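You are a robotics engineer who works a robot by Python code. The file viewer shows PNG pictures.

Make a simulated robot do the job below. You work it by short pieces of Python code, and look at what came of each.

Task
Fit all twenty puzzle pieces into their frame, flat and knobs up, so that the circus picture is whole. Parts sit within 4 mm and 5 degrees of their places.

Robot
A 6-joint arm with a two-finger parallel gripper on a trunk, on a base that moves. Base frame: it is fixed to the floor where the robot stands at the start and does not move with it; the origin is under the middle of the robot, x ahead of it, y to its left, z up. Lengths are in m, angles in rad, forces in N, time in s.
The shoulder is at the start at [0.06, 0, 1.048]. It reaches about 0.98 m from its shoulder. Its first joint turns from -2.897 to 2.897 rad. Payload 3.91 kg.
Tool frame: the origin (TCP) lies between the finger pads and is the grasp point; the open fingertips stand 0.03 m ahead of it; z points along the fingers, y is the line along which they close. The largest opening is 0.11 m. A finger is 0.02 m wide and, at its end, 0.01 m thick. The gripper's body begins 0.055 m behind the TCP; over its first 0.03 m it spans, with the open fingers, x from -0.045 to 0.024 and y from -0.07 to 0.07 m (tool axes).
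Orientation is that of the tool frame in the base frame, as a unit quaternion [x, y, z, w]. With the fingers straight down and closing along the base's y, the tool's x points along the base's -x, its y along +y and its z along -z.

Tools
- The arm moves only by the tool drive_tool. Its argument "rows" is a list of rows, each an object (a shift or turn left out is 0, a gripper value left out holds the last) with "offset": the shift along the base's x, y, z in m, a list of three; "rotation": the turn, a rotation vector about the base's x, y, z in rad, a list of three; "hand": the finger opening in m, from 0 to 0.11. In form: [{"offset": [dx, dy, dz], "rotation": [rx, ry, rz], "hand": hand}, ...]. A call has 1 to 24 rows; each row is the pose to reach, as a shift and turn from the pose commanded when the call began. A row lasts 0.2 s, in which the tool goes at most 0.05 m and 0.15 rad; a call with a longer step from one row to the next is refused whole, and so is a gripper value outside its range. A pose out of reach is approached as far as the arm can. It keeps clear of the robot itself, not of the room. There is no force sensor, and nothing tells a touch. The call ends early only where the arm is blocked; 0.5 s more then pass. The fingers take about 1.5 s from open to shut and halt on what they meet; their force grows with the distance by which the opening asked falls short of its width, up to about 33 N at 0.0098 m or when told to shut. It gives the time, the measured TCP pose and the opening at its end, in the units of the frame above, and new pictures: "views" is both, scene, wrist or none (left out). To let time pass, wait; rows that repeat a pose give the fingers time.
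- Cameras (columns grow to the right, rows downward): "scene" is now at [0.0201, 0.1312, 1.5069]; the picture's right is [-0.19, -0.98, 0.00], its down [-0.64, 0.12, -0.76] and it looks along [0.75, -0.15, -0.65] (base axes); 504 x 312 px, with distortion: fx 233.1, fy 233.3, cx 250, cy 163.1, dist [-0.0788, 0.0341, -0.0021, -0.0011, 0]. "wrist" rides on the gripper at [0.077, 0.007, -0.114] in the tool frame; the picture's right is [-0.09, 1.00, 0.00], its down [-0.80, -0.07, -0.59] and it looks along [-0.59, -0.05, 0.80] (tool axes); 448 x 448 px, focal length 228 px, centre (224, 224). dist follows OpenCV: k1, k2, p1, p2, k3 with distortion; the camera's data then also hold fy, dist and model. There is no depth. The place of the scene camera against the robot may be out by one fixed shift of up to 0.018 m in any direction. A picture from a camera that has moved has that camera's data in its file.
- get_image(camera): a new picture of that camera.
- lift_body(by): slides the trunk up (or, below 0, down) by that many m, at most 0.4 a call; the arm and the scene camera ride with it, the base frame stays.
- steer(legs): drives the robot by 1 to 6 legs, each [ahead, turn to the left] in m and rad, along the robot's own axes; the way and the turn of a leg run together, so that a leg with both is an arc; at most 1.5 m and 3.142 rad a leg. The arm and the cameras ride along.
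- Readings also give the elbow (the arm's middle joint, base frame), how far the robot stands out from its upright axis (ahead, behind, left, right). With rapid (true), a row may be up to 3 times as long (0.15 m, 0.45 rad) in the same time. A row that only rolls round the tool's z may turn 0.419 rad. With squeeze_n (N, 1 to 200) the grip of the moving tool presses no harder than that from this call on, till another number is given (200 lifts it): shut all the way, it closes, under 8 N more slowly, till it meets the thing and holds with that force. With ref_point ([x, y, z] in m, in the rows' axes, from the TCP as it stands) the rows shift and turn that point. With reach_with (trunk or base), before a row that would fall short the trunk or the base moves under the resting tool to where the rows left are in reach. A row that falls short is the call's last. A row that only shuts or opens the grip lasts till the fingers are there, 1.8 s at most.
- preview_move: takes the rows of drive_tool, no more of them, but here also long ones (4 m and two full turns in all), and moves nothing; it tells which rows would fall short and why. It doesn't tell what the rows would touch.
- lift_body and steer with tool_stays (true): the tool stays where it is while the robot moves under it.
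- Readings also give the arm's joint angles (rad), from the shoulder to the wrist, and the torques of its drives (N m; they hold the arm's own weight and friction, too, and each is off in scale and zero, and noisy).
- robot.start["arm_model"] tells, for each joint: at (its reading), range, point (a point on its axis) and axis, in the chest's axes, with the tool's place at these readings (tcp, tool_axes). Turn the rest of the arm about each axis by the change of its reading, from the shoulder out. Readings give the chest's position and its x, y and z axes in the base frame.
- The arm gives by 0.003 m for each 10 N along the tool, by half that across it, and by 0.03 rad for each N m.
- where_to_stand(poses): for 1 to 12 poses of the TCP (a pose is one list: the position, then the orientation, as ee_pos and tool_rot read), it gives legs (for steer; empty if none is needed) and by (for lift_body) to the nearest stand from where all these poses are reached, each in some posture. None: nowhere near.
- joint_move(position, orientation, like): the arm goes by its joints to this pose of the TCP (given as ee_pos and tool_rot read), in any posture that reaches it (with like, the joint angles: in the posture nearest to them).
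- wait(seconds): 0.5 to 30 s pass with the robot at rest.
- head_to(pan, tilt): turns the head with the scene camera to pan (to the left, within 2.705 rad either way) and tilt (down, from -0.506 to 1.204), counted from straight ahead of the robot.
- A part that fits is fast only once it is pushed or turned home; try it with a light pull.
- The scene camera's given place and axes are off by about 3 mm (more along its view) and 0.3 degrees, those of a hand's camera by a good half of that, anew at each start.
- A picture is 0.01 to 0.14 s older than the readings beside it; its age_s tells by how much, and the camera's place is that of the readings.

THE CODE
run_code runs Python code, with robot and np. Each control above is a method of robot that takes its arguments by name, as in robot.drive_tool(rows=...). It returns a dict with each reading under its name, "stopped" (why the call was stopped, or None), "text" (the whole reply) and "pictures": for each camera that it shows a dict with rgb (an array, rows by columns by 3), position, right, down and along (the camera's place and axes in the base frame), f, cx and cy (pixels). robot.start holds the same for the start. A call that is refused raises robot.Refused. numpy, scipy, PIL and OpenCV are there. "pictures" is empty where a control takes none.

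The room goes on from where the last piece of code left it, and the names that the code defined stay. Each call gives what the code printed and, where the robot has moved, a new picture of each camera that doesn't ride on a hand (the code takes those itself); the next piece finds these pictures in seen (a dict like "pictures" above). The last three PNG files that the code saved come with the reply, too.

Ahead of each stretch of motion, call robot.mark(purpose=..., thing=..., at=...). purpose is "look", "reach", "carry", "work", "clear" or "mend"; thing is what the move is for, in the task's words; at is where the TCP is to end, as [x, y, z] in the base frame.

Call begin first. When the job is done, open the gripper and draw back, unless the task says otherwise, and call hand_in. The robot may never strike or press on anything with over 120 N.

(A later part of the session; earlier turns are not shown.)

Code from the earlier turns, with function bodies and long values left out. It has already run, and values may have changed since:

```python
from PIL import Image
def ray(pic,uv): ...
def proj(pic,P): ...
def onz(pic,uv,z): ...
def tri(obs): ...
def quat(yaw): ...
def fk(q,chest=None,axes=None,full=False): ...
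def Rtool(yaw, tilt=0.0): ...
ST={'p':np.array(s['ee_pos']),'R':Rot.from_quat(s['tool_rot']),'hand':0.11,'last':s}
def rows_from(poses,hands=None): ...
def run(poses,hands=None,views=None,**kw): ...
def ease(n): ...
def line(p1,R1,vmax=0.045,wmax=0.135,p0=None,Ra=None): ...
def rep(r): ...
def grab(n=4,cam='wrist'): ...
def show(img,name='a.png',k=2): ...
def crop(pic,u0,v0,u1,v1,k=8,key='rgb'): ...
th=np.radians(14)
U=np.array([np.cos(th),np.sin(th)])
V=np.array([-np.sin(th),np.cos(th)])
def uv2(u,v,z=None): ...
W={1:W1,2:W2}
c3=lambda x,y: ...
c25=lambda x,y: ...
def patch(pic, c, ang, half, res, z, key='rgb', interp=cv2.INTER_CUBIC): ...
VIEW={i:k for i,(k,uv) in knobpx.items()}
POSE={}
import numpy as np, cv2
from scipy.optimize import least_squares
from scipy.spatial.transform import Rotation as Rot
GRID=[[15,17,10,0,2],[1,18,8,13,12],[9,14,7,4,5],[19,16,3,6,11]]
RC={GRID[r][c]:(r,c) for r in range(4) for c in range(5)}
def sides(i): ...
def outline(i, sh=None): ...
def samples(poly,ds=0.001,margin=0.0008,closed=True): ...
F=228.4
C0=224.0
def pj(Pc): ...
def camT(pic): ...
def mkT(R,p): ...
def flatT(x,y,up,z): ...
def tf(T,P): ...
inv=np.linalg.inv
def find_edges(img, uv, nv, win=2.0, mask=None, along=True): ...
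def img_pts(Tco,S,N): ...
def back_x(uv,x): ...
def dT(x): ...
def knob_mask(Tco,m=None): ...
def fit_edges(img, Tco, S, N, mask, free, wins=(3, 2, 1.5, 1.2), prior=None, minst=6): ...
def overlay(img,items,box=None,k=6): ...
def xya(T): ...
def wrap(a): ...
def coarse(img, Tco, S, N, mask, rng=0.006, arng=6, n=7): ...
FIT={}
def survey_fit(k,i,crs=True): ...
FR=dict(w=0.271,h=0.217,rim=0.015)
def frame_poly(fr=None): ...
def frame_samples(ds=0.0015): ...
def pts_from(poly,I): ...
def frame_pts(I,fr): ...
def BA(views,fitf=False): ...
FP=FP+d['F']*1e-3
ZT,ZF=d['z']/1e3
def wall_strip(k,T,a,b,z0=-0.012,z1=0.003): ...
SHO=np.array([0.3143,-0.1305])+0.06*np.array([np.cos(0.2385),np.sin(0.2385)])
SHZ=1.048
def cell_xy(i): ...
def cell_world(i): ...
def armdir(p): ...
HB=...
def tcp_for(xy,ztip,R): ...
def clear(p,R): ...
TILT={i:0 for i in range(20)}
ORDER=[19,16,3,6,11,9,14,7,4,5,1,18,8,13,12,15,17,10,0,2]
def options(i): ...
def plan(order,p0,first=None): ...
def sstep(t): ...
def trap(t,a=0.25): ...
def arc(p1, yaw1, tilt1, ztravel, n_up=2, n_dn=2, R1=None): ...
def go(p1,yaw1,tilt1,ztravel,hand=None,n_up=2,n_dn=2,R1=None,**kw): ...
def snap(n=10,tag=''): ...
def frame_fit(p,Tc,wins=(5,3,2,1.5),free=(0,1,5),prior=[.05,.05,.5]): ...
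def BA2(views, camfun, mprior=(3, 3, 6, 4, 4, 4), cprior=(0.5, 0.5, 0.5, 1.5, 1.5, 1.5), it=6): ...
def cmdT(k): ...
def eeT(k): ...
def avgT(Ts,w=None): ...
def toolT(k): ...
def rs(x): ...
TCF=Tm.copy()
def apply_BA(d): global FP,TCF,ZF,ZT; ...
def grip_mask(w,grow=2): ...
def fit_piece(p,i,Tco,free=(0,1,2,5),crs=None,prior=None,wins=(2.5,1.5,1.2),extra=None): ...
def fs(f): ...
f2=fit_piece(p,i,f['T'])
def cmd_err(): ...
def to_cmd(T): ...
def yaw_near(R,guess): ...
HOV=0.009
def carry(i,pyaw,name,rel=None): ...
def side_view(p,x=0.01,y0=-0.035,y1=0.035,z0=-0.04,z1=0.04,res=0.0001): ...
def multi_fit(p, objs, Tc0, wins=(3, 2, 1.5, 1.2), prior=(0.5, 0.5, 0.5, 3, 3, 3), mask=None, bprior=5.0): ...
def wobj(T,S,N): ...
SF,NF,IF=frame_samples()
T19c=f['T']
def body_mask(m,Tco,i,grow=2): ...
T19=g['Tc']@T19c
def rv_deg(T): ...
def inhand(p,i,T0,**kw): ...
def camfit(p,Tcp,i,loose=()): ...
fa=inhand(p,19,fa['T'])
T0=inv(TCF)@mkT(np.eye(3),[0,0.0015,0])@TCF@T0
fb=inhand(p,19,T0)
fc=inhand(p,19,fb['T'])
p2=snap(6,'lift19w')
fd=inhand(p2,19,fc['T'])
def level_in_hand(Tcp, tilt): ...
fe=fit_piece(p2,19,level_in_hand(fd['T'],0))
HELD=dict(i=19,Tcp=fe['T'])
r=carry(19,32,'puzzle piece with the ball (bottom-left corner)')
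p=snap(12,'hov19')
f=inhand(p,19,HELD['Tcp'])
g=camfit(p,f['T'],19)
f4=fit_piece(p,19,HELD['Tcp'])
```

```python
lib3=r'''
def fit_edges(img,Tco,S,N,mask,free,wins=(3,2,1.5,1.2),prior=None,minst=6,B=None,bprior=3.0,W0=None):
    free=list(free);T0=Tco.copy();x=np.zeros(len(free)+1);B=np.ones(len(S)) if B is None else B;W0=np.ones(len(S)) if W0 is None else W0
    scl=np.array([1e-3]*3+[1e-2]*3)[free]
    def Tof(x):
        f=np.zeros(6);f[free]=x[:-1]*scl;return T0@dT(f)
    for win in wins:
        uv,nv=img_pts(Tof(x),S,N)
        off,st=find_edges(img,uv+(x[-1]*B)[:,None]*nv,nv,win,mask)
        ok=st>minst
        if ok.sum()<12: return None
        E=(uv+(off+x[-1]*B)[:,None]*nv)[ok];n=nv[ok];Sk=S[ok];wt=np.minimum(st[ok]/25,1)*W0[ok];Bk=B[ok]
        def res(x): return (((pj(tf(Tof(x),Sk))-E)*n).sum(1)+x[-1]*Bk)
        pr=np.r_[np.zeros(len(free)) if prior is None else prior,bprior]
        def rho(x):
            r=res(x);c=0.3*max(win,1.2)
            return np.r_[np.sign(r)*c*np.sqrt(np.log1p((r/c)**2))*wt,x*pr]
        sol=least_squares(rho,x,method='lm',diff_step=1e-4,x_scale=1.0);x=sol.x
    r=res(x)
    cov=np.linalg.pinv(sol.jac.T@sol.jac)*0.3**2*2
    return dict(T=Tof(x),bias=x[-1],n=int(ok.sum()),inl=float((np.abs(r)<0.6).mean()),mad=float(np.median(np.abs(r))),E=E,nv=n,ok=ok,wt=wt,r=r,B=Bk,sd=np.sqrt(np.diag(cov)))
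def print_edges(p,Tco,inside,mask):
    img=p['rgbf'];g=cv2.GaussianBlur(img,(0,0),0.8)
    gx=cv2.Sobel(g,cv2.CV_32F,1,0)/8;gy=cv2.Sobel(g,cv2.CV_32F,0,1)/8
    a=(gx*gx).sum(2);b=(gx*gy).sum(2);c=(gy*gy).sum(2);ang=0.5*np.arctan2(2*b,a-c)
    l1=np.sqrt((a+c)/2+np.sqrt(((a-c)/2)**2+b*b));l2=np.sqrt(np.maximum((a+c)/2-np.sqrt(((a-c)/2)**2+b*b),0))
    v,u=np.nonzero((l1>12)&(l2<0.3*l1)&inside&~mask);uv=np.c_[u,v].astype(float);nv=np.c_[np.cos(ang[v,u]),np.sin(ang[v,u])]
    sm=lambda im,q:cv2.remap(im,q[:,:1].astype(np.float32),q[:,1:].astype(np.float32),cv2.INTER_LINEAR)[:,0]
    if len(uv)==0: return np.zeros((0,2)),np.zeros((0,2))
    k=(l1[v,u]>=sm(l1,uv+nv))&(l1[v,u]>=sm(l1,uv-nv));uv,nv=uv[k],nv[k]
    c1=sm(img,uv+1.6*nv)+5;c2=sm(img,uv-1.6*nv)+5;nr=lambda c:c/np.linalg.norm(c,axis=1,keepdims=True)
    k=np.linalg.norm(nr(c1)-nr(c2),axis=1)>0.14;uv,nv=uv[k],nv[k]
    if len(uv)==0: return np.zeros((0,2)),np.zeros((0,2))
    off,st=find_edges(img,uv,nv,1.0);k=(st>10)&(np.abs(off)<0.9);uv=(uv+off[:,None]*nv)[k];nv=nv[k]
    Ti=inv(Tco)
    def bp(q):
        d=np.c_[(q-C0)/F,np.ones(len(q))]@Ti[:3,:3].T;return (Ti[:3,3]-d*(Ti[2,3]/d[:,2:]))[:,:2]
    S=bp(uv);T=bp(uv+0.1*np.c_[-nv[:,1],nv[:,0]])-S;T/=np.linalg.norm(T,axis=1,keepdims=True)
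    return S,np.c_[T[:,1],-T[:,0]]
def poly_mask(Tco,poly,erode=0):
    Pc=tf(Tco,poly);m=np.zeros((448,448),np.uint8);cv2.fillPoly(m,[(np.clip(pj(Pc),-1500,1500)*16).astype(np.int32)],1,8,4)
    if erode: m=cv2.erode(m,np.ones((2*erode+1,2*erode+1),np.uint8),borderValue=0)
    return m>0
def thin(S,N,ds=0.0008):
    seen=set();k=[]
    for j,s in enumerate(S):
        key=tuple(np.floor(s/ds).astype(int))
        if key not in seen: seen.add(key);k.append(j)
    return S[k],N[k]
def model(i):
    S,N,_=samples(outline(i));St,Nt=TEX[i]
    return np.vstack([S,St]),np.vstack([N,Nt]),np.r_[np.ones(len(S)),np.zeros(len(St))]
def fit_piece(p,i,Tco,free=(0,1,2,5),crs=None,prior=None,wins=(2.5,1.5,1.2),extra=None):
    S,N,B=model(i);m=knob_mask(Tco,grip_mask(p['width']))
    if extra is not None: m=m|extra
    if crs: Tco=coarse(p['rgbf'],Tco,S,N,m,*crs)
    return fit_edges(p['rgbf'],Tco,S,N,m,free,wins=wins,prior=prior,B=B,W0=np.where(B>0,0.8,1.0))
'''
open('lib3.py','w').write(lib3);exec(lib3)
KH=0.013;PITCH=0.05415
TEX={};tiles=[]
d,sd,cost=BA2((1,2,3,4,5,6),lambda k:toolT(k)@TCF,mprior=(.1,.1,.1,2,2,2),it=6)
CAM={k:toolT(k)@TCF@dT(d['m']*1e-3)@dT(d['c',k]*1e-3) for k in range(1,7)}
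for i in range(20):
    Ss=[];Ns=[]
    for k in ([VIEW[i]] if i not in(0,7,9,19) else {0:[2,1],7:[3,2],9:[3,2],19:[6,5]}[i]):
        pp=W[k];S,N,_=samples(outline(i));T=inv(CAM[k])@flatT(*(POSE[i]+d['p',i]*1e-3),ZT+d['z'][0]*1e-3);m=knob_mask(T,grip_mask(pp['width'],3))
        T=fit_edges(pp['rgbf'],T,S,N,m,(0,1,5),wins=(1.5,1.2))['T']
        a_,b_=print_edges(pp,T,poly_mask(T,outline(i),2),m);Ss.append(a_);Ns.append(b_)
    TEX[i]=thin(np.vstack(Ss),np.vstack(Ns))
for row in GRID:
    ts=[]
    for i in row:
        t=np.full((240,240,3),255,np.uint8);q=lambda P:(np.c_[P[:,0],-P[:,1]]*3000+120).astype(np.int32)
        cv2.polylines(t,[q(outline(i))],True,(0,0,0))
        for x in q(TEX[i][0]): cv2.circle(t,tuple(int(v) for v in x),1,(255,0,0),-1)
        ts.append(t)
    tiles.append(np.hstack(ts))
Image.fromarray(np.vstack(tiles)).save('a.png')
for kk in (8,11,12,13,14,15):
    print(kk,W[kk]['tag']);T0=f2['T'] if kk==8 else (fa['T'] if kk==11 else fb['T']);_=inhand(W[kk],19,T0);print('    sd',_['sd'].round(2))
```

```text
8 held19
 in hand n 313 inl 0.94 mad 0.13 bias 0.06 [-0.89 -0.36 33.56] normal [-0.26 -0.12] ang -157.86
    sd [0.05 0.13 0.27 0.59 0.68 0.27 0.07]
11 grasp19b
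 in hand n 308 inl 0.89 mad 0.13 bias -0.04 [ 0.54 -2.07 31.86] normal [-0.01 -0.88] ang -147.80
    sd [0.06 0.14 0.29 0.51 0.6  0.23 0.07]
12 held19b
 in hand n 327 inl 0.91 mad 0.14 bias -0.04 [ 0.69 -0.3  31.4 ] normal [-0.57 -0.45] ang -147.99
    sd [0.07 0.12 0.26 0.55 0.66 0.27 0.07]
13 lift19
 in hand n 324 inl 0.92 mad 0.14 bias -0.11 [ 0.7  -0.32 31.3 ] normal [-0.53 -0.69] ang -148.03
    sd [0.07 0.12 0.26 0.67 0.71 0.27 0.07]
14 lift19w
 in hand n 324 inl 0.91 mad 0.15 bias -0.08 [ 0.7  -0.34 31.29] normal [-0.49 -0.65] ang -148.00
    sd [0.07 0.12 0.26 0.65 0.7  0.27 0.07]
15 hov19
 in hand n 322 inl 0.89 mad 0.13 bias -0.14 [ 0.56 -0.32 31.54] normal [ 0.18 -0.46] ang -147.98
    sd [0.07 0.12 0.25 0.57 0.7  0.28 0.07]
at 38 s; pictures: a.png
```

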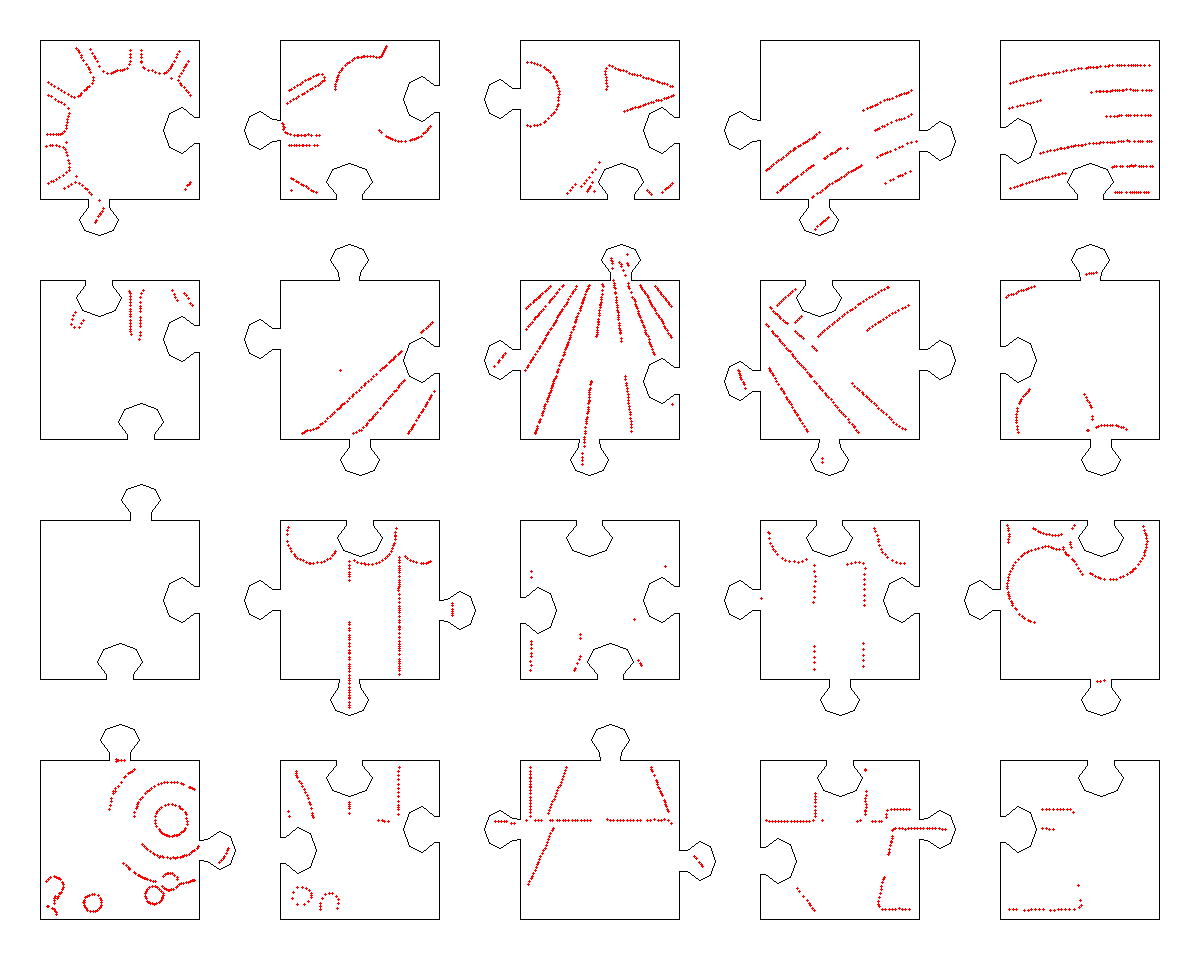

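```python
# refine the frame with the close views
for k in (7,9,10,15):
    pp=W[k];m=grip_mask(pp['width'])
    Tp={7:inhand(W[7],19,f2['T'])['T'],9:None,10:T19c,15:f['T']}[k]
    if Tp is not None: m=body_mask(m,Tp,19)
    Tco=inv(toolT(k)@TCF)@flatT(*FP,ZF);ok=tf(Tco,SF)[:,2]>0.05
    ff=fit_edges(pp['rgbf'],Tco,SF[ok],NF[ok],m,range(6),wins=(5,3,2,1.5),prior=[.3,.3,.3,2,2,2]);ff['I']=IF[ok][ff['ok']];FIT[k,'F']=ff
for j in (18,17,5):
    pp=W[10];S,N,I=samples(outline(j));T=inv(toolT(10)@TCF)@flatT(*POSE[j],ZT);ff=fit_edges(pp['rgbf'],T,S,N,knob_mask(T,grip_mask(pp['width'])),(0,1,5),wins=(3,2,1.5));ff['I']=I[ff['ok']];FIT[10,j]=ff
d,sd,cost=BA2((1,2,3,4,5,6,7,9,10,15),lambda k:toolT(k)@TCF,mprior=(.7,.7,.3,2,2,2),it=8)
for n in ['z','fr','a','F','m','b']+[('c',k) for k in (2,3,4,5,6,7,9,10,15)]: print('  ',n,d[n].round(2),sd[n].round(2))
print(FR)
```

```text
in hand n 319 inl 0.94 mad 0.11 bias 0.02 [-1.48  0.87 33.22] normal [ 0.07 -0.31] ang -157.76
 in hand n 319 inl 0.94 mad 0.11 bias 0.02 [-1.48  0.87 33.22] normal [ 0.07 -0.31] ang -157.76
 in hand n 319 inl 0.94 mad 0.11 bias 0.02 [-1.48  0.87 33.22] normal [ 0.07 -0.31] ang -157.76
 in hand n 319 inl 0.94 mad 0.11 bias 0.02 [-1.48  0.87 33.22] normal [ 0.07 -0.31] ang -157.76
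   z [0.46 0.41] [0.47 0.47]
   fr [-0.15 -0.16 -0.01] [0.29 0.22 0.03]
   a [-0.01] [0.03]
   F [-0.05 -1.2   3.52] [0.32 0.33 0.9 ]
   m [-0.21  0.83  0.11  0.24  1.57 -2.37] [0.3  0.39 0.29 0.68 0.72 0.86]
   b [0.09] [0.01]
   ('c', 2) [-0.35 -0.72 -1.    0.36  1.37 -1.22] [0.31 0.3  0.23 0.89 0.69 0.62]
   ('c', 3) [-0.02 -0.32 -0.33  0.06  0.3   0.6 ] [0.33 0.35 0.25 1.09 0.86 0.74]
   ('c', 4) [-0.38  0.04  1.07 -0.18 -0.22 -0.46] [0.31 0.31 0.23 0.93 0.75 0.64]
   ('c', 5) [-0.48 -0.5  -0.19 -1.14  0.21  0.47] [0.31 0.28 0.24 0.82 0.72 0.57]
   ('c', 6) [ 0.12  0.13  0.18  0.23 -0.55 -1.27] [0.35 0.3  0.25 1.05 0.94 0.71]
   ('c', 7) [-0.26  0.59 -1.56  0.42 -0.94 -0.64] [0.38 0.32 0.32 1.39 1.13 0.82]
   ('c', 9) [ 1.01  0.86  0.79 -2.48  1.07 -0.04] [0.36 0.33 0.32 1.2  1.09 0.73]
   ('c', 10) [ 0.18  0.78  0.65  2.42 -0.34  0.14] [0.24 0.25 0.2  0.86 0.65 0.57]
   ('c', 15) [ 0.06 -0.44  0.69  0.41 -0.03  1.12] [0.36 0.33 0.32 1.21 1.09 0.77]
{'w': 0.2718, 'h': 0.2173, 'rim': 0.0151}
at 38 s; pictures: none, as the robot has not moved
```

```python
CAM={k:toolT(k)@TCF@dT(d['m']*1e-3)@dT(d['c',k]*1e-3) for k in (1,2,3,4,5,6,7,9,10,15)}
apply_BA(d);FR.update(w=0.27165,h=0.21715,rim=0.0151);PITCH=0.0541;SF,NF,IF=frame_samples()
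Ss=[];Ns=[]
for k in (6,9,1):
    T=inv(CAM[k])@flatT(*FP,ZF);a_,b_=frame_poly()
    # rim mask from dense points
    ins=np.zeros((448,448),bool);uu,vv=np.meshgrid(np.arange(448.),np.arange(448.));Ti=inv(T)
    dd=np.stack([(uu-C0)/F,(vv-C0)/F,np.ones_like(uu)],-1)@Ti[:3,:3].T;t=-Ti[2,3]/dd[...,2];XY=Ti[:2,3]+dd[...,:2]*t[...,None]
    ex=np.maximum(np.abs(XY[...,0])-FR['w']/2,np.abs(XY[...,1])-FR['h']/2);ins=(t>0)&(ex>0.002)&(ex<0.013)
    a_,b_=print_edges(W[k],T,ins,grip_mask(W[k]['width'],3));Ss.append(a_);Ns.append(b_)
FT=thin(np.vstack(Ss),np.vstack(Ns));print(len(FT[0]))
PLACED={}   # piece -> (x,y,ang) in the frame
def relT(q,z=0): return mkT(Rot.from_euler('z',q[2]),[q[0],q[1],z])
def relq(T): return np.array([T[0,3],T[1,3],np.arctan2(T[1,0],T[0,0])])
DZP=0.0
def register(p,held=None,Tcf0=None,wins=(4,2.5,1.5,1.2),skip=()):
    # pose of the frame in the camera, from rim and laid pieces
    T0=inv(toolT(p['k'])@TCF)@flatT(*FP,ZF) if Tcf0 is None else Tcf0
    m=grip_mask(p['width'])
    if held: m=knob_mask(held[1],body_mask(m,held[1],held[0]))
    Ss=[np.c_[SF,np.zeros(len(SF))],np.c_[FT[0],np.zeros(len(FT[0]))]];Ns=[NF,FT[1]];Bs=[np.ones(len(SF)),np.zeros(len(FT[0]))]
    for j,q in PLACED.items():
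        Tj=relT(q,DZP);m=knob_mask(T0@Tj,m)
        if j in skip: continue
        S,N,B=model(j);Ss.append(tf(Tj,S));Ns.append(N@Tj[:2,:2].T);Bs.append(B)
    S=np.vstack(Ss);N=np.vstack(Ns);B=np.concatenate(Bs);ok=tf(T0,S)[:,2]>0.04;S,N,B=S[ok],N[ok],B[ok]
    Ti=inv(T0);c=Ti[:3,3]-Ti[:3,2]*Ti[2,3]/Ti[2,2];Tw=mkT(np.eye(3),c)
    f=fit_edges(p['rgbf'],T0@Tw,S-c,N,m,range(6),wins=wins,prior=[.25,.25,.4,2,2,1],B=B,W0=np.where(B>0,0.8,1.0))
    f['Tcf']=f['T']@inv(Tw);f['mask']=m;f['dev']=(inv(T0@Tw)@f['T'])[:3,3]*1000;return f
def gap(i,q):
    P=tf(relT(q),samples(outline(i),0.001,0.0001)[0])[:,:2];out={}
    out['F']=min(FR['w']/2-np.abs(P[:,0]).max(),FR['h']/2-np.abs(P[:,1]).max())*1000
    for j,qj in PLACED.items():
        if j==i or np.abs(np.subtract(RC[i],RC[j])).sum()!=1: continue
        A=tf(relT(qj),outline(j))[:,:2];Bv=np.roll(A,-1,0)-A;D=P[:,None]-A[None];t=np.clip((D*Bv).sum(2)/(Bv*Bv).sum(1),0,1);dist=np.linalg.norm(D-t[...,None]*Bv,axis=2).min(1)*1000
        near=np.nonzero(dist<3)[0];c=(A*1000).astype(np.float32)
        out[j]=min([cv2.pointPolygonTest(c,(float(P[n,0]*1000),float(P[n,1]*1000)),True)*-1 for n in near] or [3])
    return out
def target(i):
    from scipy.optimize import minimize
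    q0=np.r_[cell_xy(i),0];sc=np.array([1e-3,1e-3,1/30])
    def c(x):
        g=gap(i,q0+x*sc);return (x*x).sum()+6*sum(max(0,0.7-v)**2 for v in g.values())
    if min(gap(i,q0).values())>=0.7: return q0
    return q0+minimize(c,np.zeros(3),method='Nelder-Mead',options=dict(initial_simplex=np.vstack([np.zeros(3),0.2*np.eye(3)]),xatol=.02,fatol=1e-3)).x*sc
def fq(q,i): return np.r_[(q[:2]-cell_xy(i))*1000,np.degrees(q[2])].round(2)
def measure(p,i,pic='a.png'):
    f=fit_piece(p,i,HELD['Tcp'],free=range(6),prior=[0,0,.5,.7,.7,0])
    g=register(p,(i,f['T']));T=inv(g['Tcf'])@f['T'];q=relq(T);Th=TCF@f['T']
    print(' piece',fs(f),'hand',(Th[:3,3]*1000).round(2),'| reg',fs(g),'dev',g['dev'].round(2),'sd',g['sd'][:6].round(2))
    print(' rel',fq(q,i),'z %.2f'%(T[2,3]*1000),'tilt',np.degrees(T[:2,2]).round(2),'gaps',{k:round(v,2) for k,v in gap(i,q).items()})
    it=[(pj(tf(f['T'],outline(i))),(255,0,255),'poly')]+[(pj(tf(g['Tcf']@relT(qj,DZP),outline(j))),(0,255,255),'poly') for j,qj in PLACED.items() if tf(g['Tcf']@relT(qj),outline(j))[:,2].min()>0.03]+[(g['E'][::3],(255,0,0),'pts')]
    if pic: Image.fromarray(overlay(p['rgbf'],it,box=(60,30,390,262),k=4)).save(pic)
    return dict(T=T,q=q,Tcp=f['T'],Tcf=g['Tcf'],f=f,g=g)
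def shifted(M,qt,dz):
    # commanded pose that moves the held piece from its measured place to qt, and by dz
    Rf=Rot.from_euler('z',FP[2]-np.pi/2);dq=qt-M['q'];Rd=Rot.from_euler('z',dq[2])
    c=ST['p']+ST['R'].apply((TCF@M['Tcp'])[:3,3])
    return c+Rd.apply(ST['p']-c)+Rf.apply([dq[0],dq[1],dz]),Rd*ST['R']
M=measure(W[15],19);print(fq(target(19),19))
```

```text
407
 piece n 316 inl 0.88 mad 0.14 bias -0.15 hand [-0.11 -0.4  31.13] | reg n 555 inl 0.90 mad 0.14 bias 0.24 dev [0.2  0.05 1.18] sd [0.04 0.04 0.12 0.09 0.14 0.05]
 rel [-0.61  0.35  0.13] z 8.10 tilt [ 0.24 -0.07] gaps {'F': np.float64(0.48)}
[0. 0. 0.]
at 38 s; pictures: a.png
```

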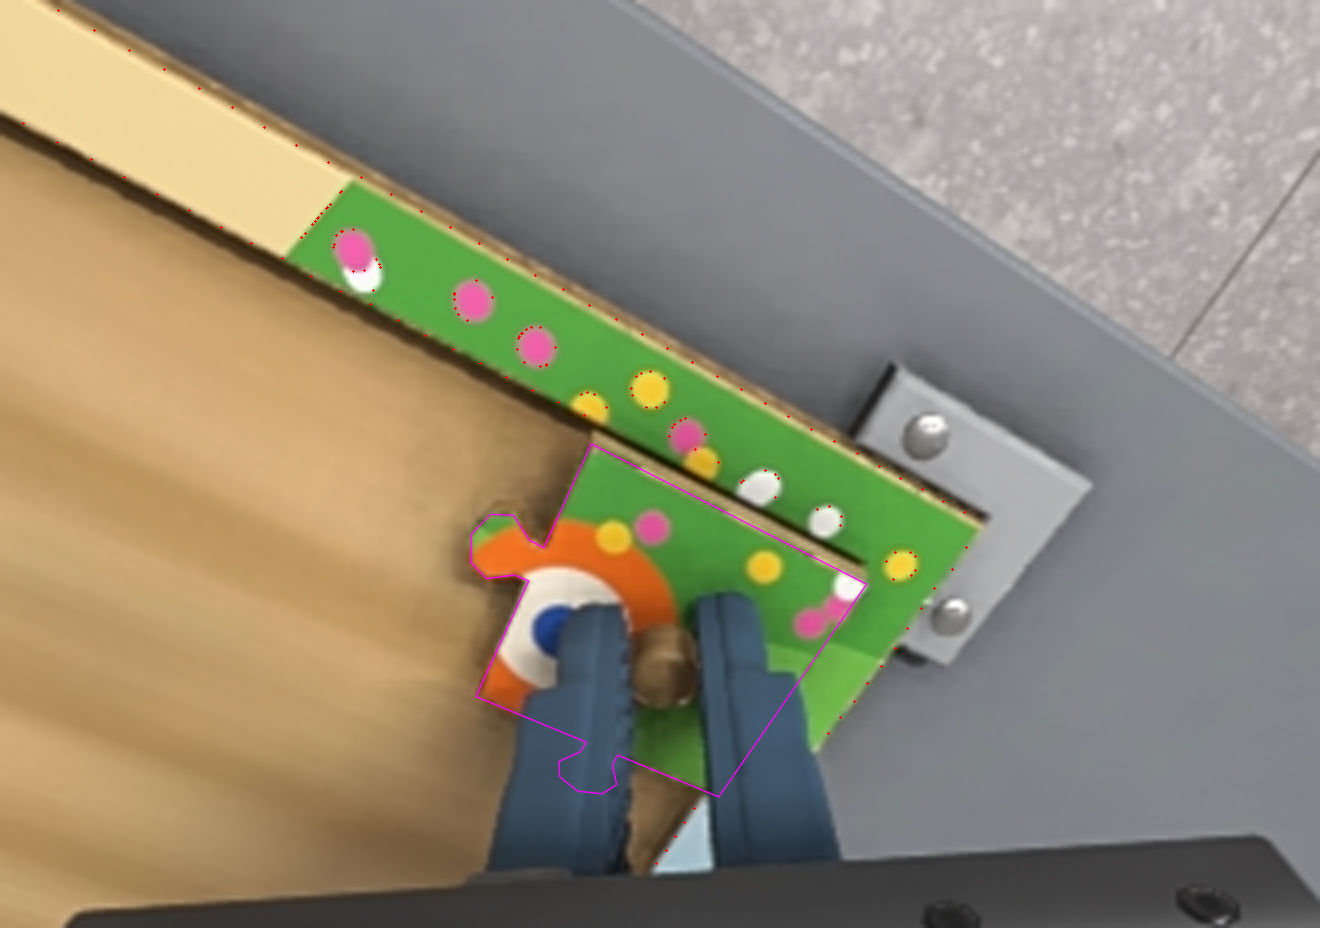

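```python
def lower(M,i,zend=-0.0002,qt=None):
    qt=target(i) if qt is None else qt;z=M['T'][2,3];dz=zend-z
    ps=[shifted(M,qt,f_*dz) for f_ in (0.0,0.12,0.55,0.9,1.0)]
    r=run(ps);rep(r);return r
HELD['Tcp']=M['Tcp']
lower(M,19)
p=snap(12,'seat19');M=measure(p,19)
```

```text
t 39.3 pos [0.5339, 0.2898, 0.8414] err mm [0.3 1.  0.9] rot err deg [ 0.18 -0.03  0.19] w 0.0117 q [-0.955, 0.562, 0.0, 2.145, -0.002, 0.431, 0.387] tau [1.13, -18.75, -0.14, -2.57, 0.04, -0.02, 0.02] chest [0.3144, -0.1303, 1.0478]
 piece n 314 inl 0.92 mad 0.15 bias -0.02 hand [-0.11 -0.35 31.19] | reg n 526 inl 0.91 mad 0.11 bias 0.26 dev [-0.98 -0.46  0.41] sd [0.04 0.04 0.1  0.09 0.14 0.05]
 rel [-0.72  0.48  0.33] z 0.18 tilt [ 0.36 -0.56] gaps {'F': np.float64(0.28)}
at 39 s; pictures: scene, a.png
```

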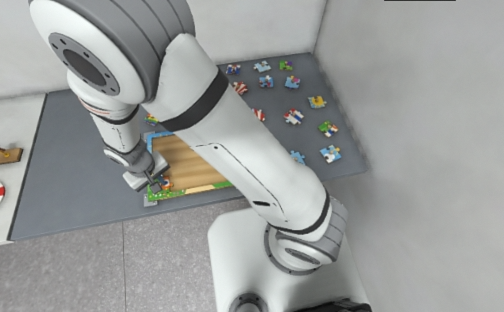

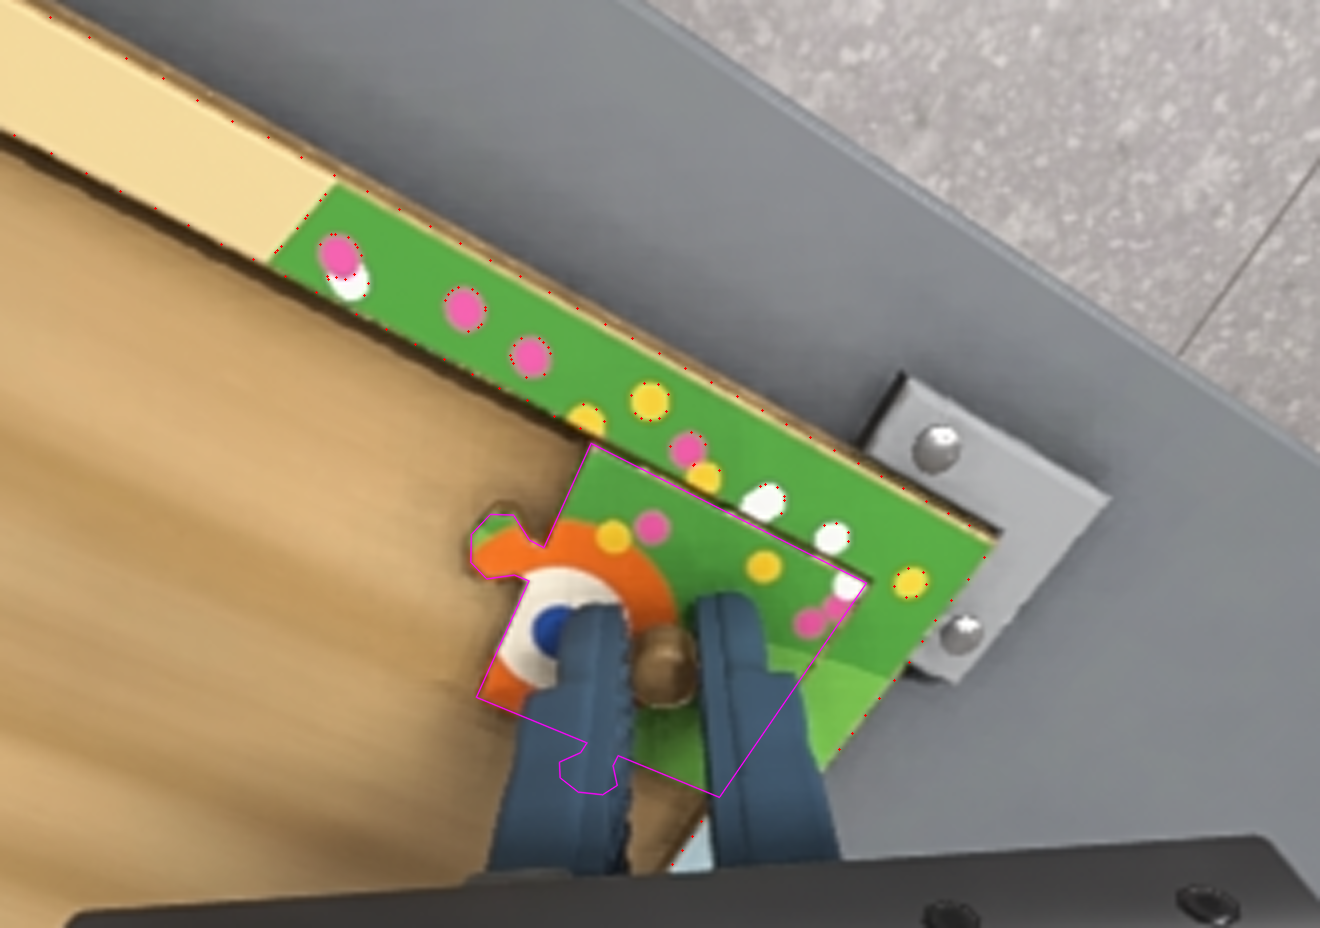

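```python
def vis_err(M,p):
    Tt=flatT(*FP,ZF)@inv(M['Tcf'])@inv(TCF);e=(Tt[:3,3]-p['cmd'][0])*1000;a=armdir(Tt[:3,3])+th
    er=np.array([e[0]*np.cos(a)+e[1]*np.sin(a),-e[0]*np.sin(a)+e[1]*np.cos(a),e[2]])
    dr=np.degrees((Rot.from_matrix(Tt[:3,:3])*p['cmd'][1].inv()).as_rotvec())
    print(' tool err radial,tang,z',er.round(2),'rot',dr.round(2));p['viserr']=(er,dr);p['Tt']=Tt
M15=measure(W[15],19,None);vis_err(M15,W[15]);vis_err(M,p)
r=run([shifted(M,target(19),-0.0002)]*2);rep(r)
p=snap(12,'seat19b');M=measure(p,19);vis_err(M,p)
```

```text
piece n 316 inl 0.89 mad 0.13 bias -0.15 hand [-0.12 -0.4  31.14] | reg n 555 inl 0.90 mad 0.14 bias 0.24 dev [0.2  0.05 1.18] sd [0.04 0.04 0.12 0.09 0.14 0.05]
 rel [-0.62  0.35  0.17] z 8.09 tilt [ 0.36 -0.05] gaps {'F': np.float64(0.45)}
 tool err radial,tang,z [-1.32  0.59  0.12] rot [ 0.1   0.03 -0.01]
 tool err radial,tang,z [-0.47  0.57  0.56] rot [0.09 0.04 0.16]
t 40.1 pos [0.5334, 0.289, 0.8405] err mm [0.1 1.  0.2] rot err deg [ 0.18 -0.03  0.15] w 0.0117 q [-0.956, 0.562, 0.0, 2.15, -0.002, 0.426, 0.398] tau [0.15, -19.28, 0.19, -2.97, -0.12, 0.13, 0.1] chest [0.3143, -0.1305, 1.0478]
 piece n 318 inl 0.96 mad 0.11 bias -0.11 hand [-0.14 -0.37 31.13] | reg n 518 inl 0.89 mad 0.13 bias 0.25 dev [-0.99 -0.62  0.41] sd [0.04 0.04 0.11 0.09 0.14 0.05]
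 rel [ 0.3   0.15 -0.23] z -0.66 tilt [ 0.33 -0.17] gaps {'F': np.float64(1.01)}
 tool err radial,tang,z [-0.68  0.3  -0.15] rot [ 0.16  0.03 -0.06]
at 40 s; pictures: scene, a.png
```

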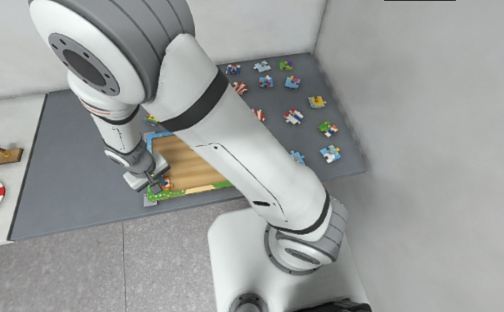

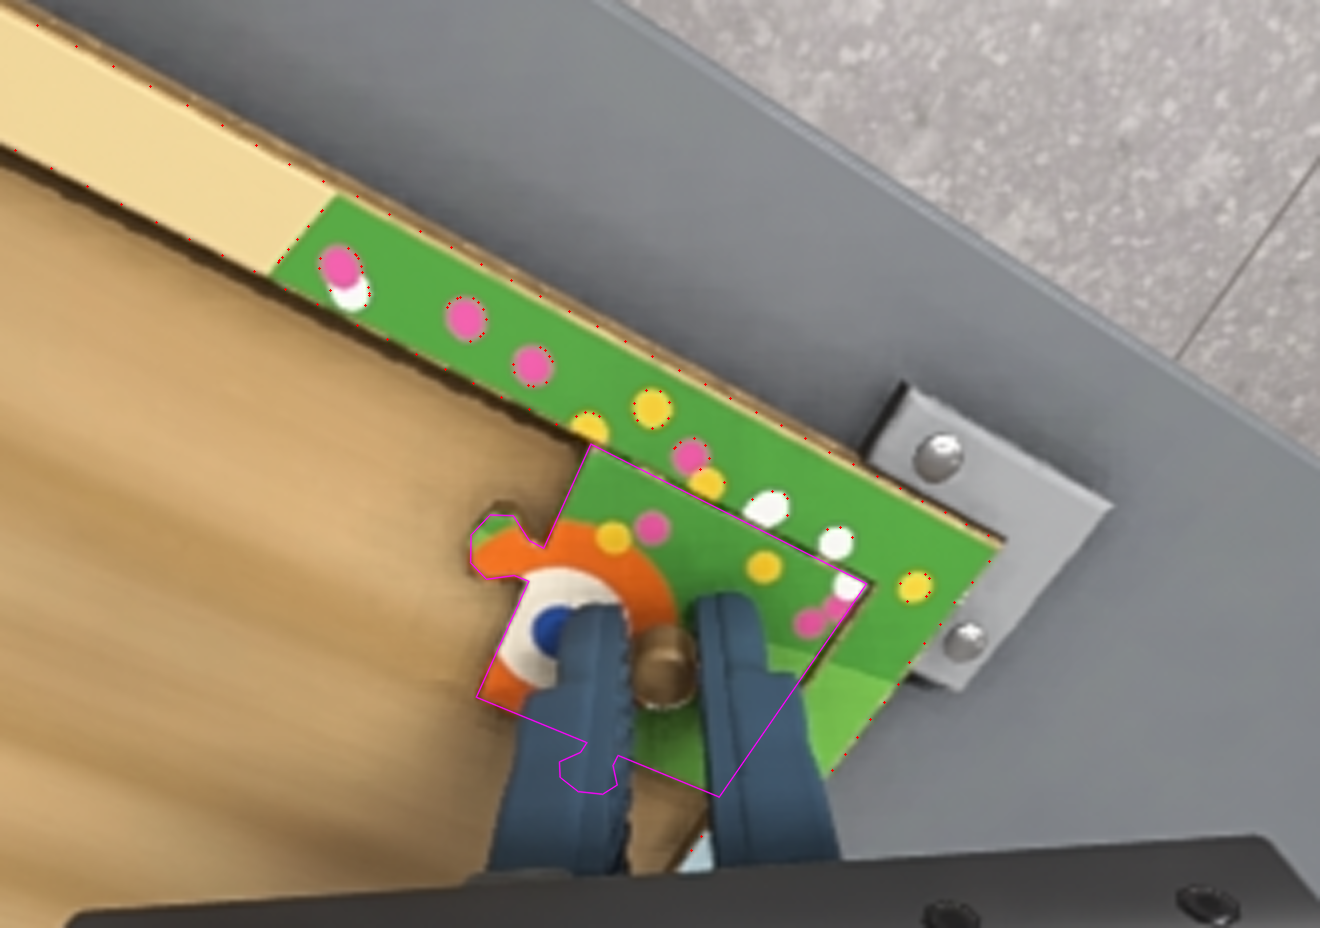

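```python
PLACED[19]=M['q'].copy();DZP=-0.0005
P_=onz(dict(W[3],position=CAM[3][:3,3],right=CAM[3][:3,0],down=CAM[3][:3,1],along=CAM[3][:3,2]),np.array([c3(75,738),c3(420,722),c3(900,685),c3(1340,657),c3(0,640)]),ZT-0.006);print(P_[:,:2]@U,P_[:,:2]@V)
WU=(P_[:4,:2]@U).min();WV=(P_[[0,4],:2]@V).max()
def clear(p,R):
    P=p+R.apply(HB);wz=p+R.apply([0,0,-.205])
    cu=min(WU-(P[:,:2]@U).max(),WU-wz[:2]@U-.07);cv=min((P[:,:2]@V).min()-WV,wz[:2]@V-WV-.078)
    return min(cu,cv),np.linalg.norm(wz-np.r_[SHO,SHZ])
def hand_pt(tilt):
    # where the middle of the piece's face should sit in the tool frame
    t=np.radians(tilt);x=np.sign(tilt)*0.004
    return np.array([x,-0.0003,0.0310+(0.01-abs(x))*np.tan(abs(t))-(0.0002 if tilt else 0)])
def grasp_T(i,g):
    R=Rtool(th+np.radians(g),np.radians(TILT[i]));return mkT(R,np.r_[POSE[i][:2],ZT]-R.apply(hand_pt(TILT[i])))
def options(i):
    out=[];dl=np.degrees(wrap(FP[2]-POSE[i][2]));c=cell_world(i)
    for g in range(-200,201,5):
        if abs(g-np.degrees(armdir(POSE[i])))>160: continue
        T=grasp_T(i,g);cl,dw=clear(T[:3,3],Rot.from_matrix(T[:3,:3]))
        if cl<(0.016 if TILT[i] else 0.026) or not .303<dw<.765: continue
        for p in (g+dl,g+dl-360,g+dl+360):
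            if abs(p-np.degrees(armdir(c)))>160: continue
            R=Rtool(th+np.radians(p),np.radians(TILT[i]));_,d2=clear(c-R.apply(hand_pt(TILT[i])),R)
            if d2<.303: continue
            out.append((g,p,cl))
    return out
PLAN=plan(ORDER[1:],ST['yaw'])
for x in PLAN: print(x[0],RC[x[0]],'grasp',x[1],'place %.0f'%x[2],'tilt',TILT[x[0]],'wall %.3f'%x[3])
```

```text
[1.10656547 1.11055117 1.10698566 1.10734276 1.04843218] [-0.52347047 -0.35031735 -0.12115725  0.07434395 -0.52183151]
16 (3, 1) grasp -65 place 89 tilt 8 wall 0.019
3 (3, 2) grasp 140 place 38 tilt 0 wall 0.119
6 (3, 3) grasp 110 place -74 tilt 0 wall 0.027
11 (3, 4) grasp -15 place 180 tilt 8 wall 0.018
9 (2, 0) grasp 5 place -99 tilt 8 wall 0.016
14 (2, 1) grasp -20 place -52 tilt 0 wall 0.107
7 (2, 2) grasp 0 place 18 tilt 12 wall 0.019
4 (2, 3) grasp -75 place 107 tilt 0 wall 0.026
5 (2, 4) grasp 115 place -59 tilt 0 wall 0.158
1 (1, 0) grasp -110 place 45 tilt 0 wall 0.287
18 (1, 1) grasp 5 place 86 tilt -10 wall 0.159
8 (1, 2) grasp 145 place -4 tilt 0 wall 0.051
13 (1, 3) grasp 105 place -26 tilt 0 wall 0.208
12 (1, 4) grasp 40 place -113 tilt 0 wall 0.044
15 (0, 0) grasp -115 place 158 tilt 8 wall 0.019
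17 (0, 1) grasp -105 place 61 tilt 0 wall 0.029
10 (0, 2) grasp 10 place 111 tilt 0 wall 0.081
0 (0, 3) grasp 160 place -34 tilt 0 wall 0.144
2 (0, 4) grasp -50 place -13 tilt 0 wall 0.163
at 40 s; pictures: none, as the robot has not moved
```

```python
NAME={19:'ball, bottom-left corner',16:'ball and tent foot',3:'path and door',6:'tent foot and drum',11:'drum, bottom-right corner',9:'pale sky, left edge',14:'left tent wall',7:'tent door',4:'right tent wall',5:'balloons, right edge',1:'sun rays and cloud, left edge',18:'left of the roof',8:'middle of the roof',13:'roof and rainbow',12:'balloon tops, right edge',15:'sun, top-left corner',17:'cloud, top edge',10:'flag, top edge',0:'rainbow, top edge',2:'rainbow, top-right corner'}
nm=lambda i:'puzzle piece (%s)'%NAME[i]
def arc(p1,yaw1,tilt1,ztravel,n_up=2,n_dn=3,R1=None,nmax=24):
    Ra=ST['R'];y0,t0=ST['yaw'],ST['tilt'];Rn=lambda y,t:Rtool(th+np.radians(y),np.radians(t))
    R1=R1 or Rn(yaw1,tilt1);e0=(Ra*Rn(y0,t0).inv()).as_rotvec();e1=(R1*Rn(yaw1,tilt1).inv()).as_rotvec()
    k=np.array([0,0,.025]);a=ST['p']+Ra.apply(k);b=np.array(p1)+R1.apply(k)
    pol=lambda p:(np.linalg.norm(p[:2]-SHO),np.arctan2(p[1]-SHO[1],p[0]-SHO[0]))
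    (r0,f0),(r1,f1)=pol(a),pol(b);zt=ztravel+0.005
    def build(m):
        n=n_up+m+n_dn;out=[]
        for j in range(1,n+1):
            s_=float(trap((j-n_up)/m,min(0.35,2.5/m)))
            r=r0+(r1-r0)*s_;f=f0+(f1-f0)*s_
            z=a[2]+(zt-a[2])*sstep(j/(n_up+1.5))
            x=np.clip(1-(n-j)/(n_dn+1.3),0,1);z=z+(b[2]-zt)*(1-(1-x)**3*(1+3*x))
            R=Rot.from_rotvec(e0*(1-s_)+e1*s_)*Rn(y0+(yaw1-y0)*s_,t0+(tilt1-t0)*s_)
            out.append((np.r_[SHO+r*np.array([np.cos(f),np.sin(f)]),z]-R.apply(k),R))
        out[-1]=(np.array(p1,float),R1);return out
    def steps(o):
        P=np.array([ST['p']]+[x[0] for x in o]);Rs=[Ra]+[x[1] for x in o]
        return np.linalg.norm(np.diff(P,axis=0),axis=1).max(),max((Rs[j+1]*Rs[j].inv()).magnitude() for j in range(len(o)))
    for m in range(3,nmax+1-n_up-n_dn):
        o=build(m);dp,dr=steps(o)
        if dp<0.047 and dr<0.147: return o,False
    assert dp<0.08 and dr<0.3,(dp,dr)
    return o,True
def go(p1,yaw1,tilt1,ztravel,hand=None,n_up=2,n_dn=3,R1=None,**kw):
    o,rapid=arc(p1,yaw1,tilt1,ztravel,n_up,n_dn,R1)
    cs=np.array([clear(*x) for x in o]);assert cs[:,0].min()>0.012,cs[:,0].round(3)
    if rapid: kw['rapid']=True
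    pv=robot.preview_move(rows=rows_from(o))['text']
    assert 'every row is in reach' in pv,pv
    r=run(o,[hand]*len(o),**kw);ST['yaw'],ST['tilt']=yaw1,tilt1;print(len(o),'rows','rapid' if rapid else '');rep(r);return r
OPEN=0.024
def release(i):
    robot.mark(purpose='clear',thing=nm(i),at=ST['p'].tolist())
    r=run([(ST['p'],ST['R'])],[OPEN]);print(' released t',r['time'],'w',r['width']);assert r['width']>0.018
    p=snap(10,'free%d'%i);M=measure(p,i,None);PLACED[i]=M['q'].copy();return M
def reach(i,g):
    p1,R1=to_cmd(grasp_T(i,g))
    robot.mark(purpose='reach',thing=nm(i),at=p1.tolist())
    go(p1,g,TILT[i],ZT+0.042,R1=R1)
    p=snap(10,'grasp%d'%i)
    f=fit_piece(p,i,inv(toolT(p['k'])@TCF)@flatT(*POSE[i],ZT),crs=(0.004,3,5),prior=[0,0,0.3,0])
    e=((TCF@f['T'])[:3,3]-hand_pt(TILT[i]))*1000;print(' open:',fs(f),'off',e.round(2),'sd',f['sd'].round(2))
    Image.fromarray(overlay(p['rgbf'],[(pj(tf(f['T'],outline(i))),(255,0,255),'poly')],box=(140,110,310,260),k=5)).save('b.png')
    HELD.update(i=i,Tcp=f['T'],off=e);return f
M=release(19)
f=reach(16,-65)
```

```text
released t 40.9 w 0.0235
 piece n 312 inl 0.96 mad 0.15 bias -0.03 hand [-0.21 -0.99 31.19] | reg n 520 inl 0.89 mad 0.13 bias 0.27 dev [-0.97 -0.59  0.42] sd [0.04 0.04 0.11 0.09 0.14 0.05]
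 rel [ 0.47  0.45 -0.1 ] z -0.75 tilt [ 0.27 -0.06] gaps {'F': np.float64(1.36)}
22 rows 
t 45.7 pos [0.7779, -0.2643, 0.8388] err mm [0.1 0.3 1.8] rot err deg [-0.12  0.05  0.01] w 0.0235 q [0.553, 0.538, 0.0, 2.234, -0.305, 0.264, 0.867] tau [1.33, -18.23, 0.76, -2.64, -0.07, -0.04, 0.08] chest [0.3142, -0.1305, 1.0478]
 open: n 173 inl 0.95 mad 0.19 bias -0.21 off [ 0.7  -0.59 -0.75] sd [0.21 0.07 0.33 0.27 0.07]
at 46 s; pictures: scene, b.png
```

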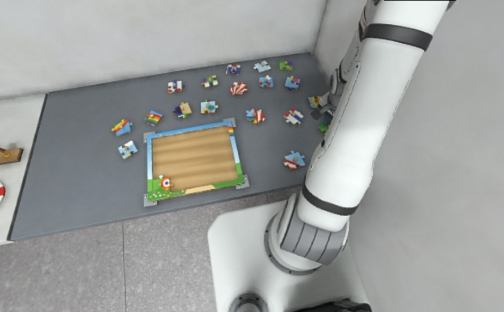

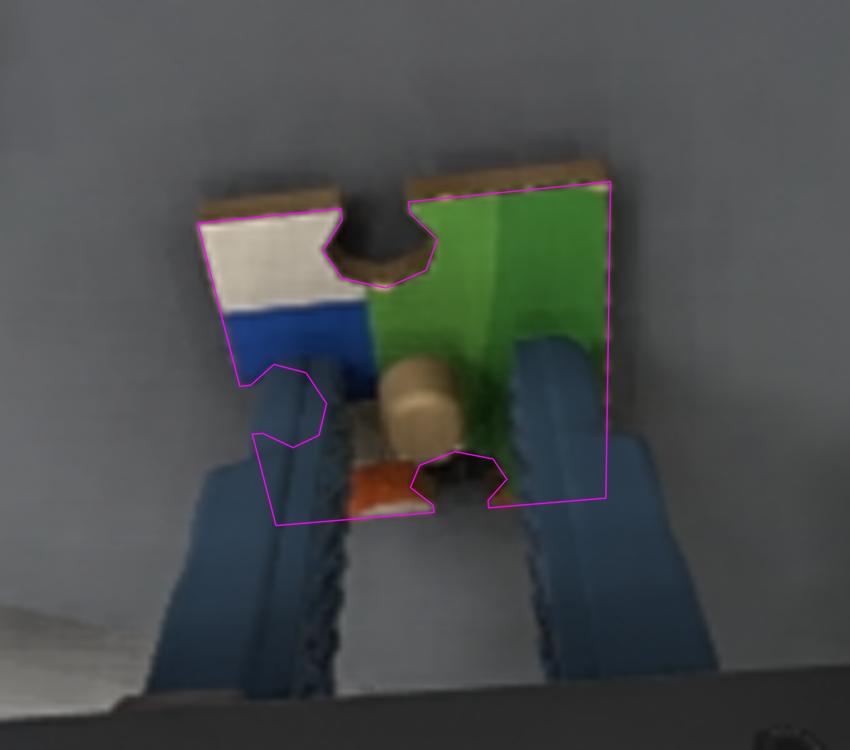

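```python
def close(i):
    r=run([(ST['p'],ST['R'])],[0.0],squeeze_n=4);print(' closed t',r['time'],'w',r['width']);assert 0.0095<r['width']<0.0128
    p=snap(10,'held%d'%i);T=TCF@HELD['Tcp'];T[1,3]=-0.0003
    f=fit_piece(p,i,inv(TCF)@T,prior=[0,0,0.3,0]);e=((TCF@f['T'])[:3,3]-hand_pt(TILT[i]))*1000
    print(' held:',fs(f),'off',e.round(2),'turn',rv_deg(inv(HELD['Tcp'])@f['T']));HELD.update(Tcp=f['T'],off=e)
    Image.fromarray(overlay(p['rgbf'],[(pj(tf(f['T'],outline(i))),(255,0,255),'poly')],box=(140,110,310,260),k=5)).save('b.png');return f
f=close(16)
robot.mark(purpose='carry',thing=nm(16),at=(cell_world(16)+[0,0,0.031]).tolist())
r=run([(ST['p']+[0,0,z],ST['R']) for z in (0.003,0.007,0.008)]);rep(r)
p=snap(8,'lift16');_=inhand(W[p['k']-1],16,HELD['Tcp']);f=inhand(p,16,HELD['Tcp'])
```

```text
closed t 47.1 w 0.0115
 held: n 171 inl 0.92 mad 0.19 bias -0.21 off [ 0.77 -0.09 -0.95] turn [-0.   -0.    0.57]
t 48.2 pos [0.7758, -0.2651, 0.8455] err mm [-2.  -0.5  0.5] rot err deg [-0.08  0.15  0.01] w 0.0115 q [0.555, 0.518, 0.0, 2.234, -0.283, 0.279, 0.841] tau [1.36, -17.37, 0.08, -2.79, -0.01, -0.02, -0.02] chest [0.3144, -0.1305, 1.0478]
 in hand n 168 inl 0.90 mad 0.17 bias -0.21 [ 4.84 -0.42 30.63] normal [-8.39  0.27] ang -91.30
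 in hand n 169 inl 0.88 mad 0.23 bias -0.19 [ 4.99 -0.39 30.42] normal [-8.38  0.72] ang -91.35
at 48 s; pictures: scene, b.png
```

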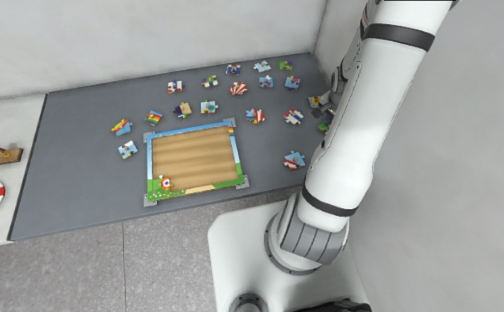

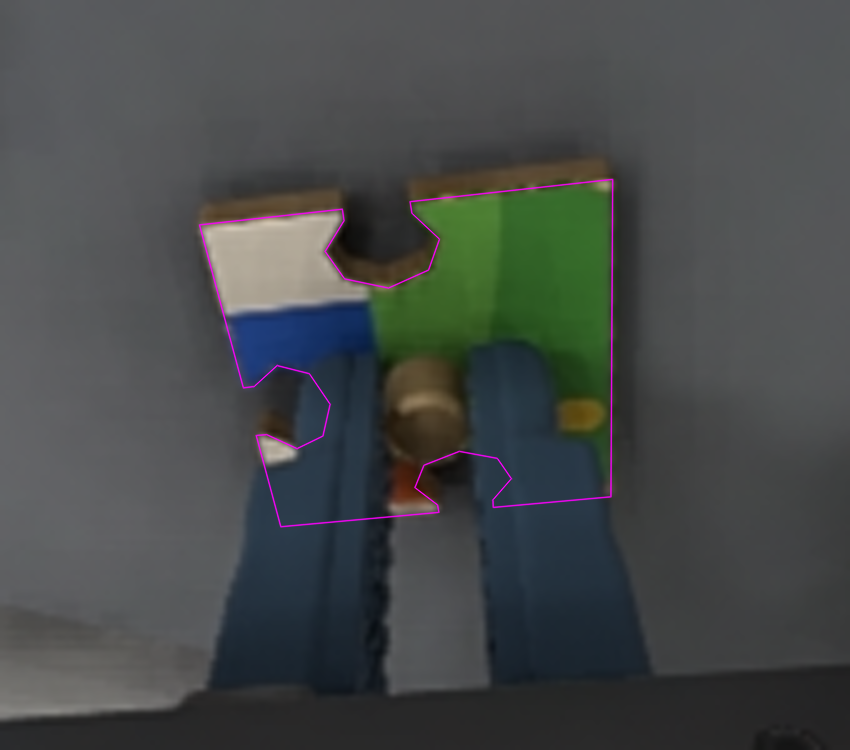

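```python
def carry(i,pyaw,n_up=2):
    Ttp=TCF@HELD['Tcp'];Twp=flatT(*FP,ZF)@relT(target(i),HOV)
    p1,R1=to_cmd(Twp@inv(Ttp));y=yaw_near(R1,pyaw)
    robot.mark(purpose='carry',thing=nm(i),at=(p1-[0,0,HOV]).tolist())
    r=go(p1,y,ST['tilt'],ZT+0.042,R1=R1,n_up=n_up)
    assert r['width']>0.0095,'piece lost'
    p=snap(12,'hov%d'%i);M=measure(p,i);vis_err(M,p);HELD['Tcp']=M['Tcp'];print(' target',fq(target(i),i));return M
M=carry(16,89,n_up=1)
```

```text
24 rows rapid
t 53.2 pos [0.546, 0.2351, 0.8492] err mm [-0.4  0.1  0.3] rot err deg [-0.23  0.06  0.26] w 0.0115 q [-0.827, 0.463, 0.0, 2.344, 0.37, 0.248, -1.079] tau [1.44, -17.01, 0.7, -2.18, 0.03, -0.15, 0.09] chest [0.3144, -0.1304, 1.0478]
 piece n 176 inl 0.94 mad 0.15 bias -0.14 hand [ 4.68 -0.35 31.09] | reg n 472 inl 0.97 mad 0.16 bias 0.17 dev [ 0.46 -1.03  0.06] sd [0.15 0.05 0.17 0.1  0.15 0.06]
 rel [ 1.59  0.61 -0.02] z 8.26 tilt [-0.3   0.01] gaps {'F': np.float64(1.55), 19: -0.17}
 tool err radial,tang,z [-0.62 -0.6   0.53] rot [-0.37  0.08  0.16]
 target [ 0.11  0.11 -0.2 ]
at 53 s; pictures: scene, a.png
```

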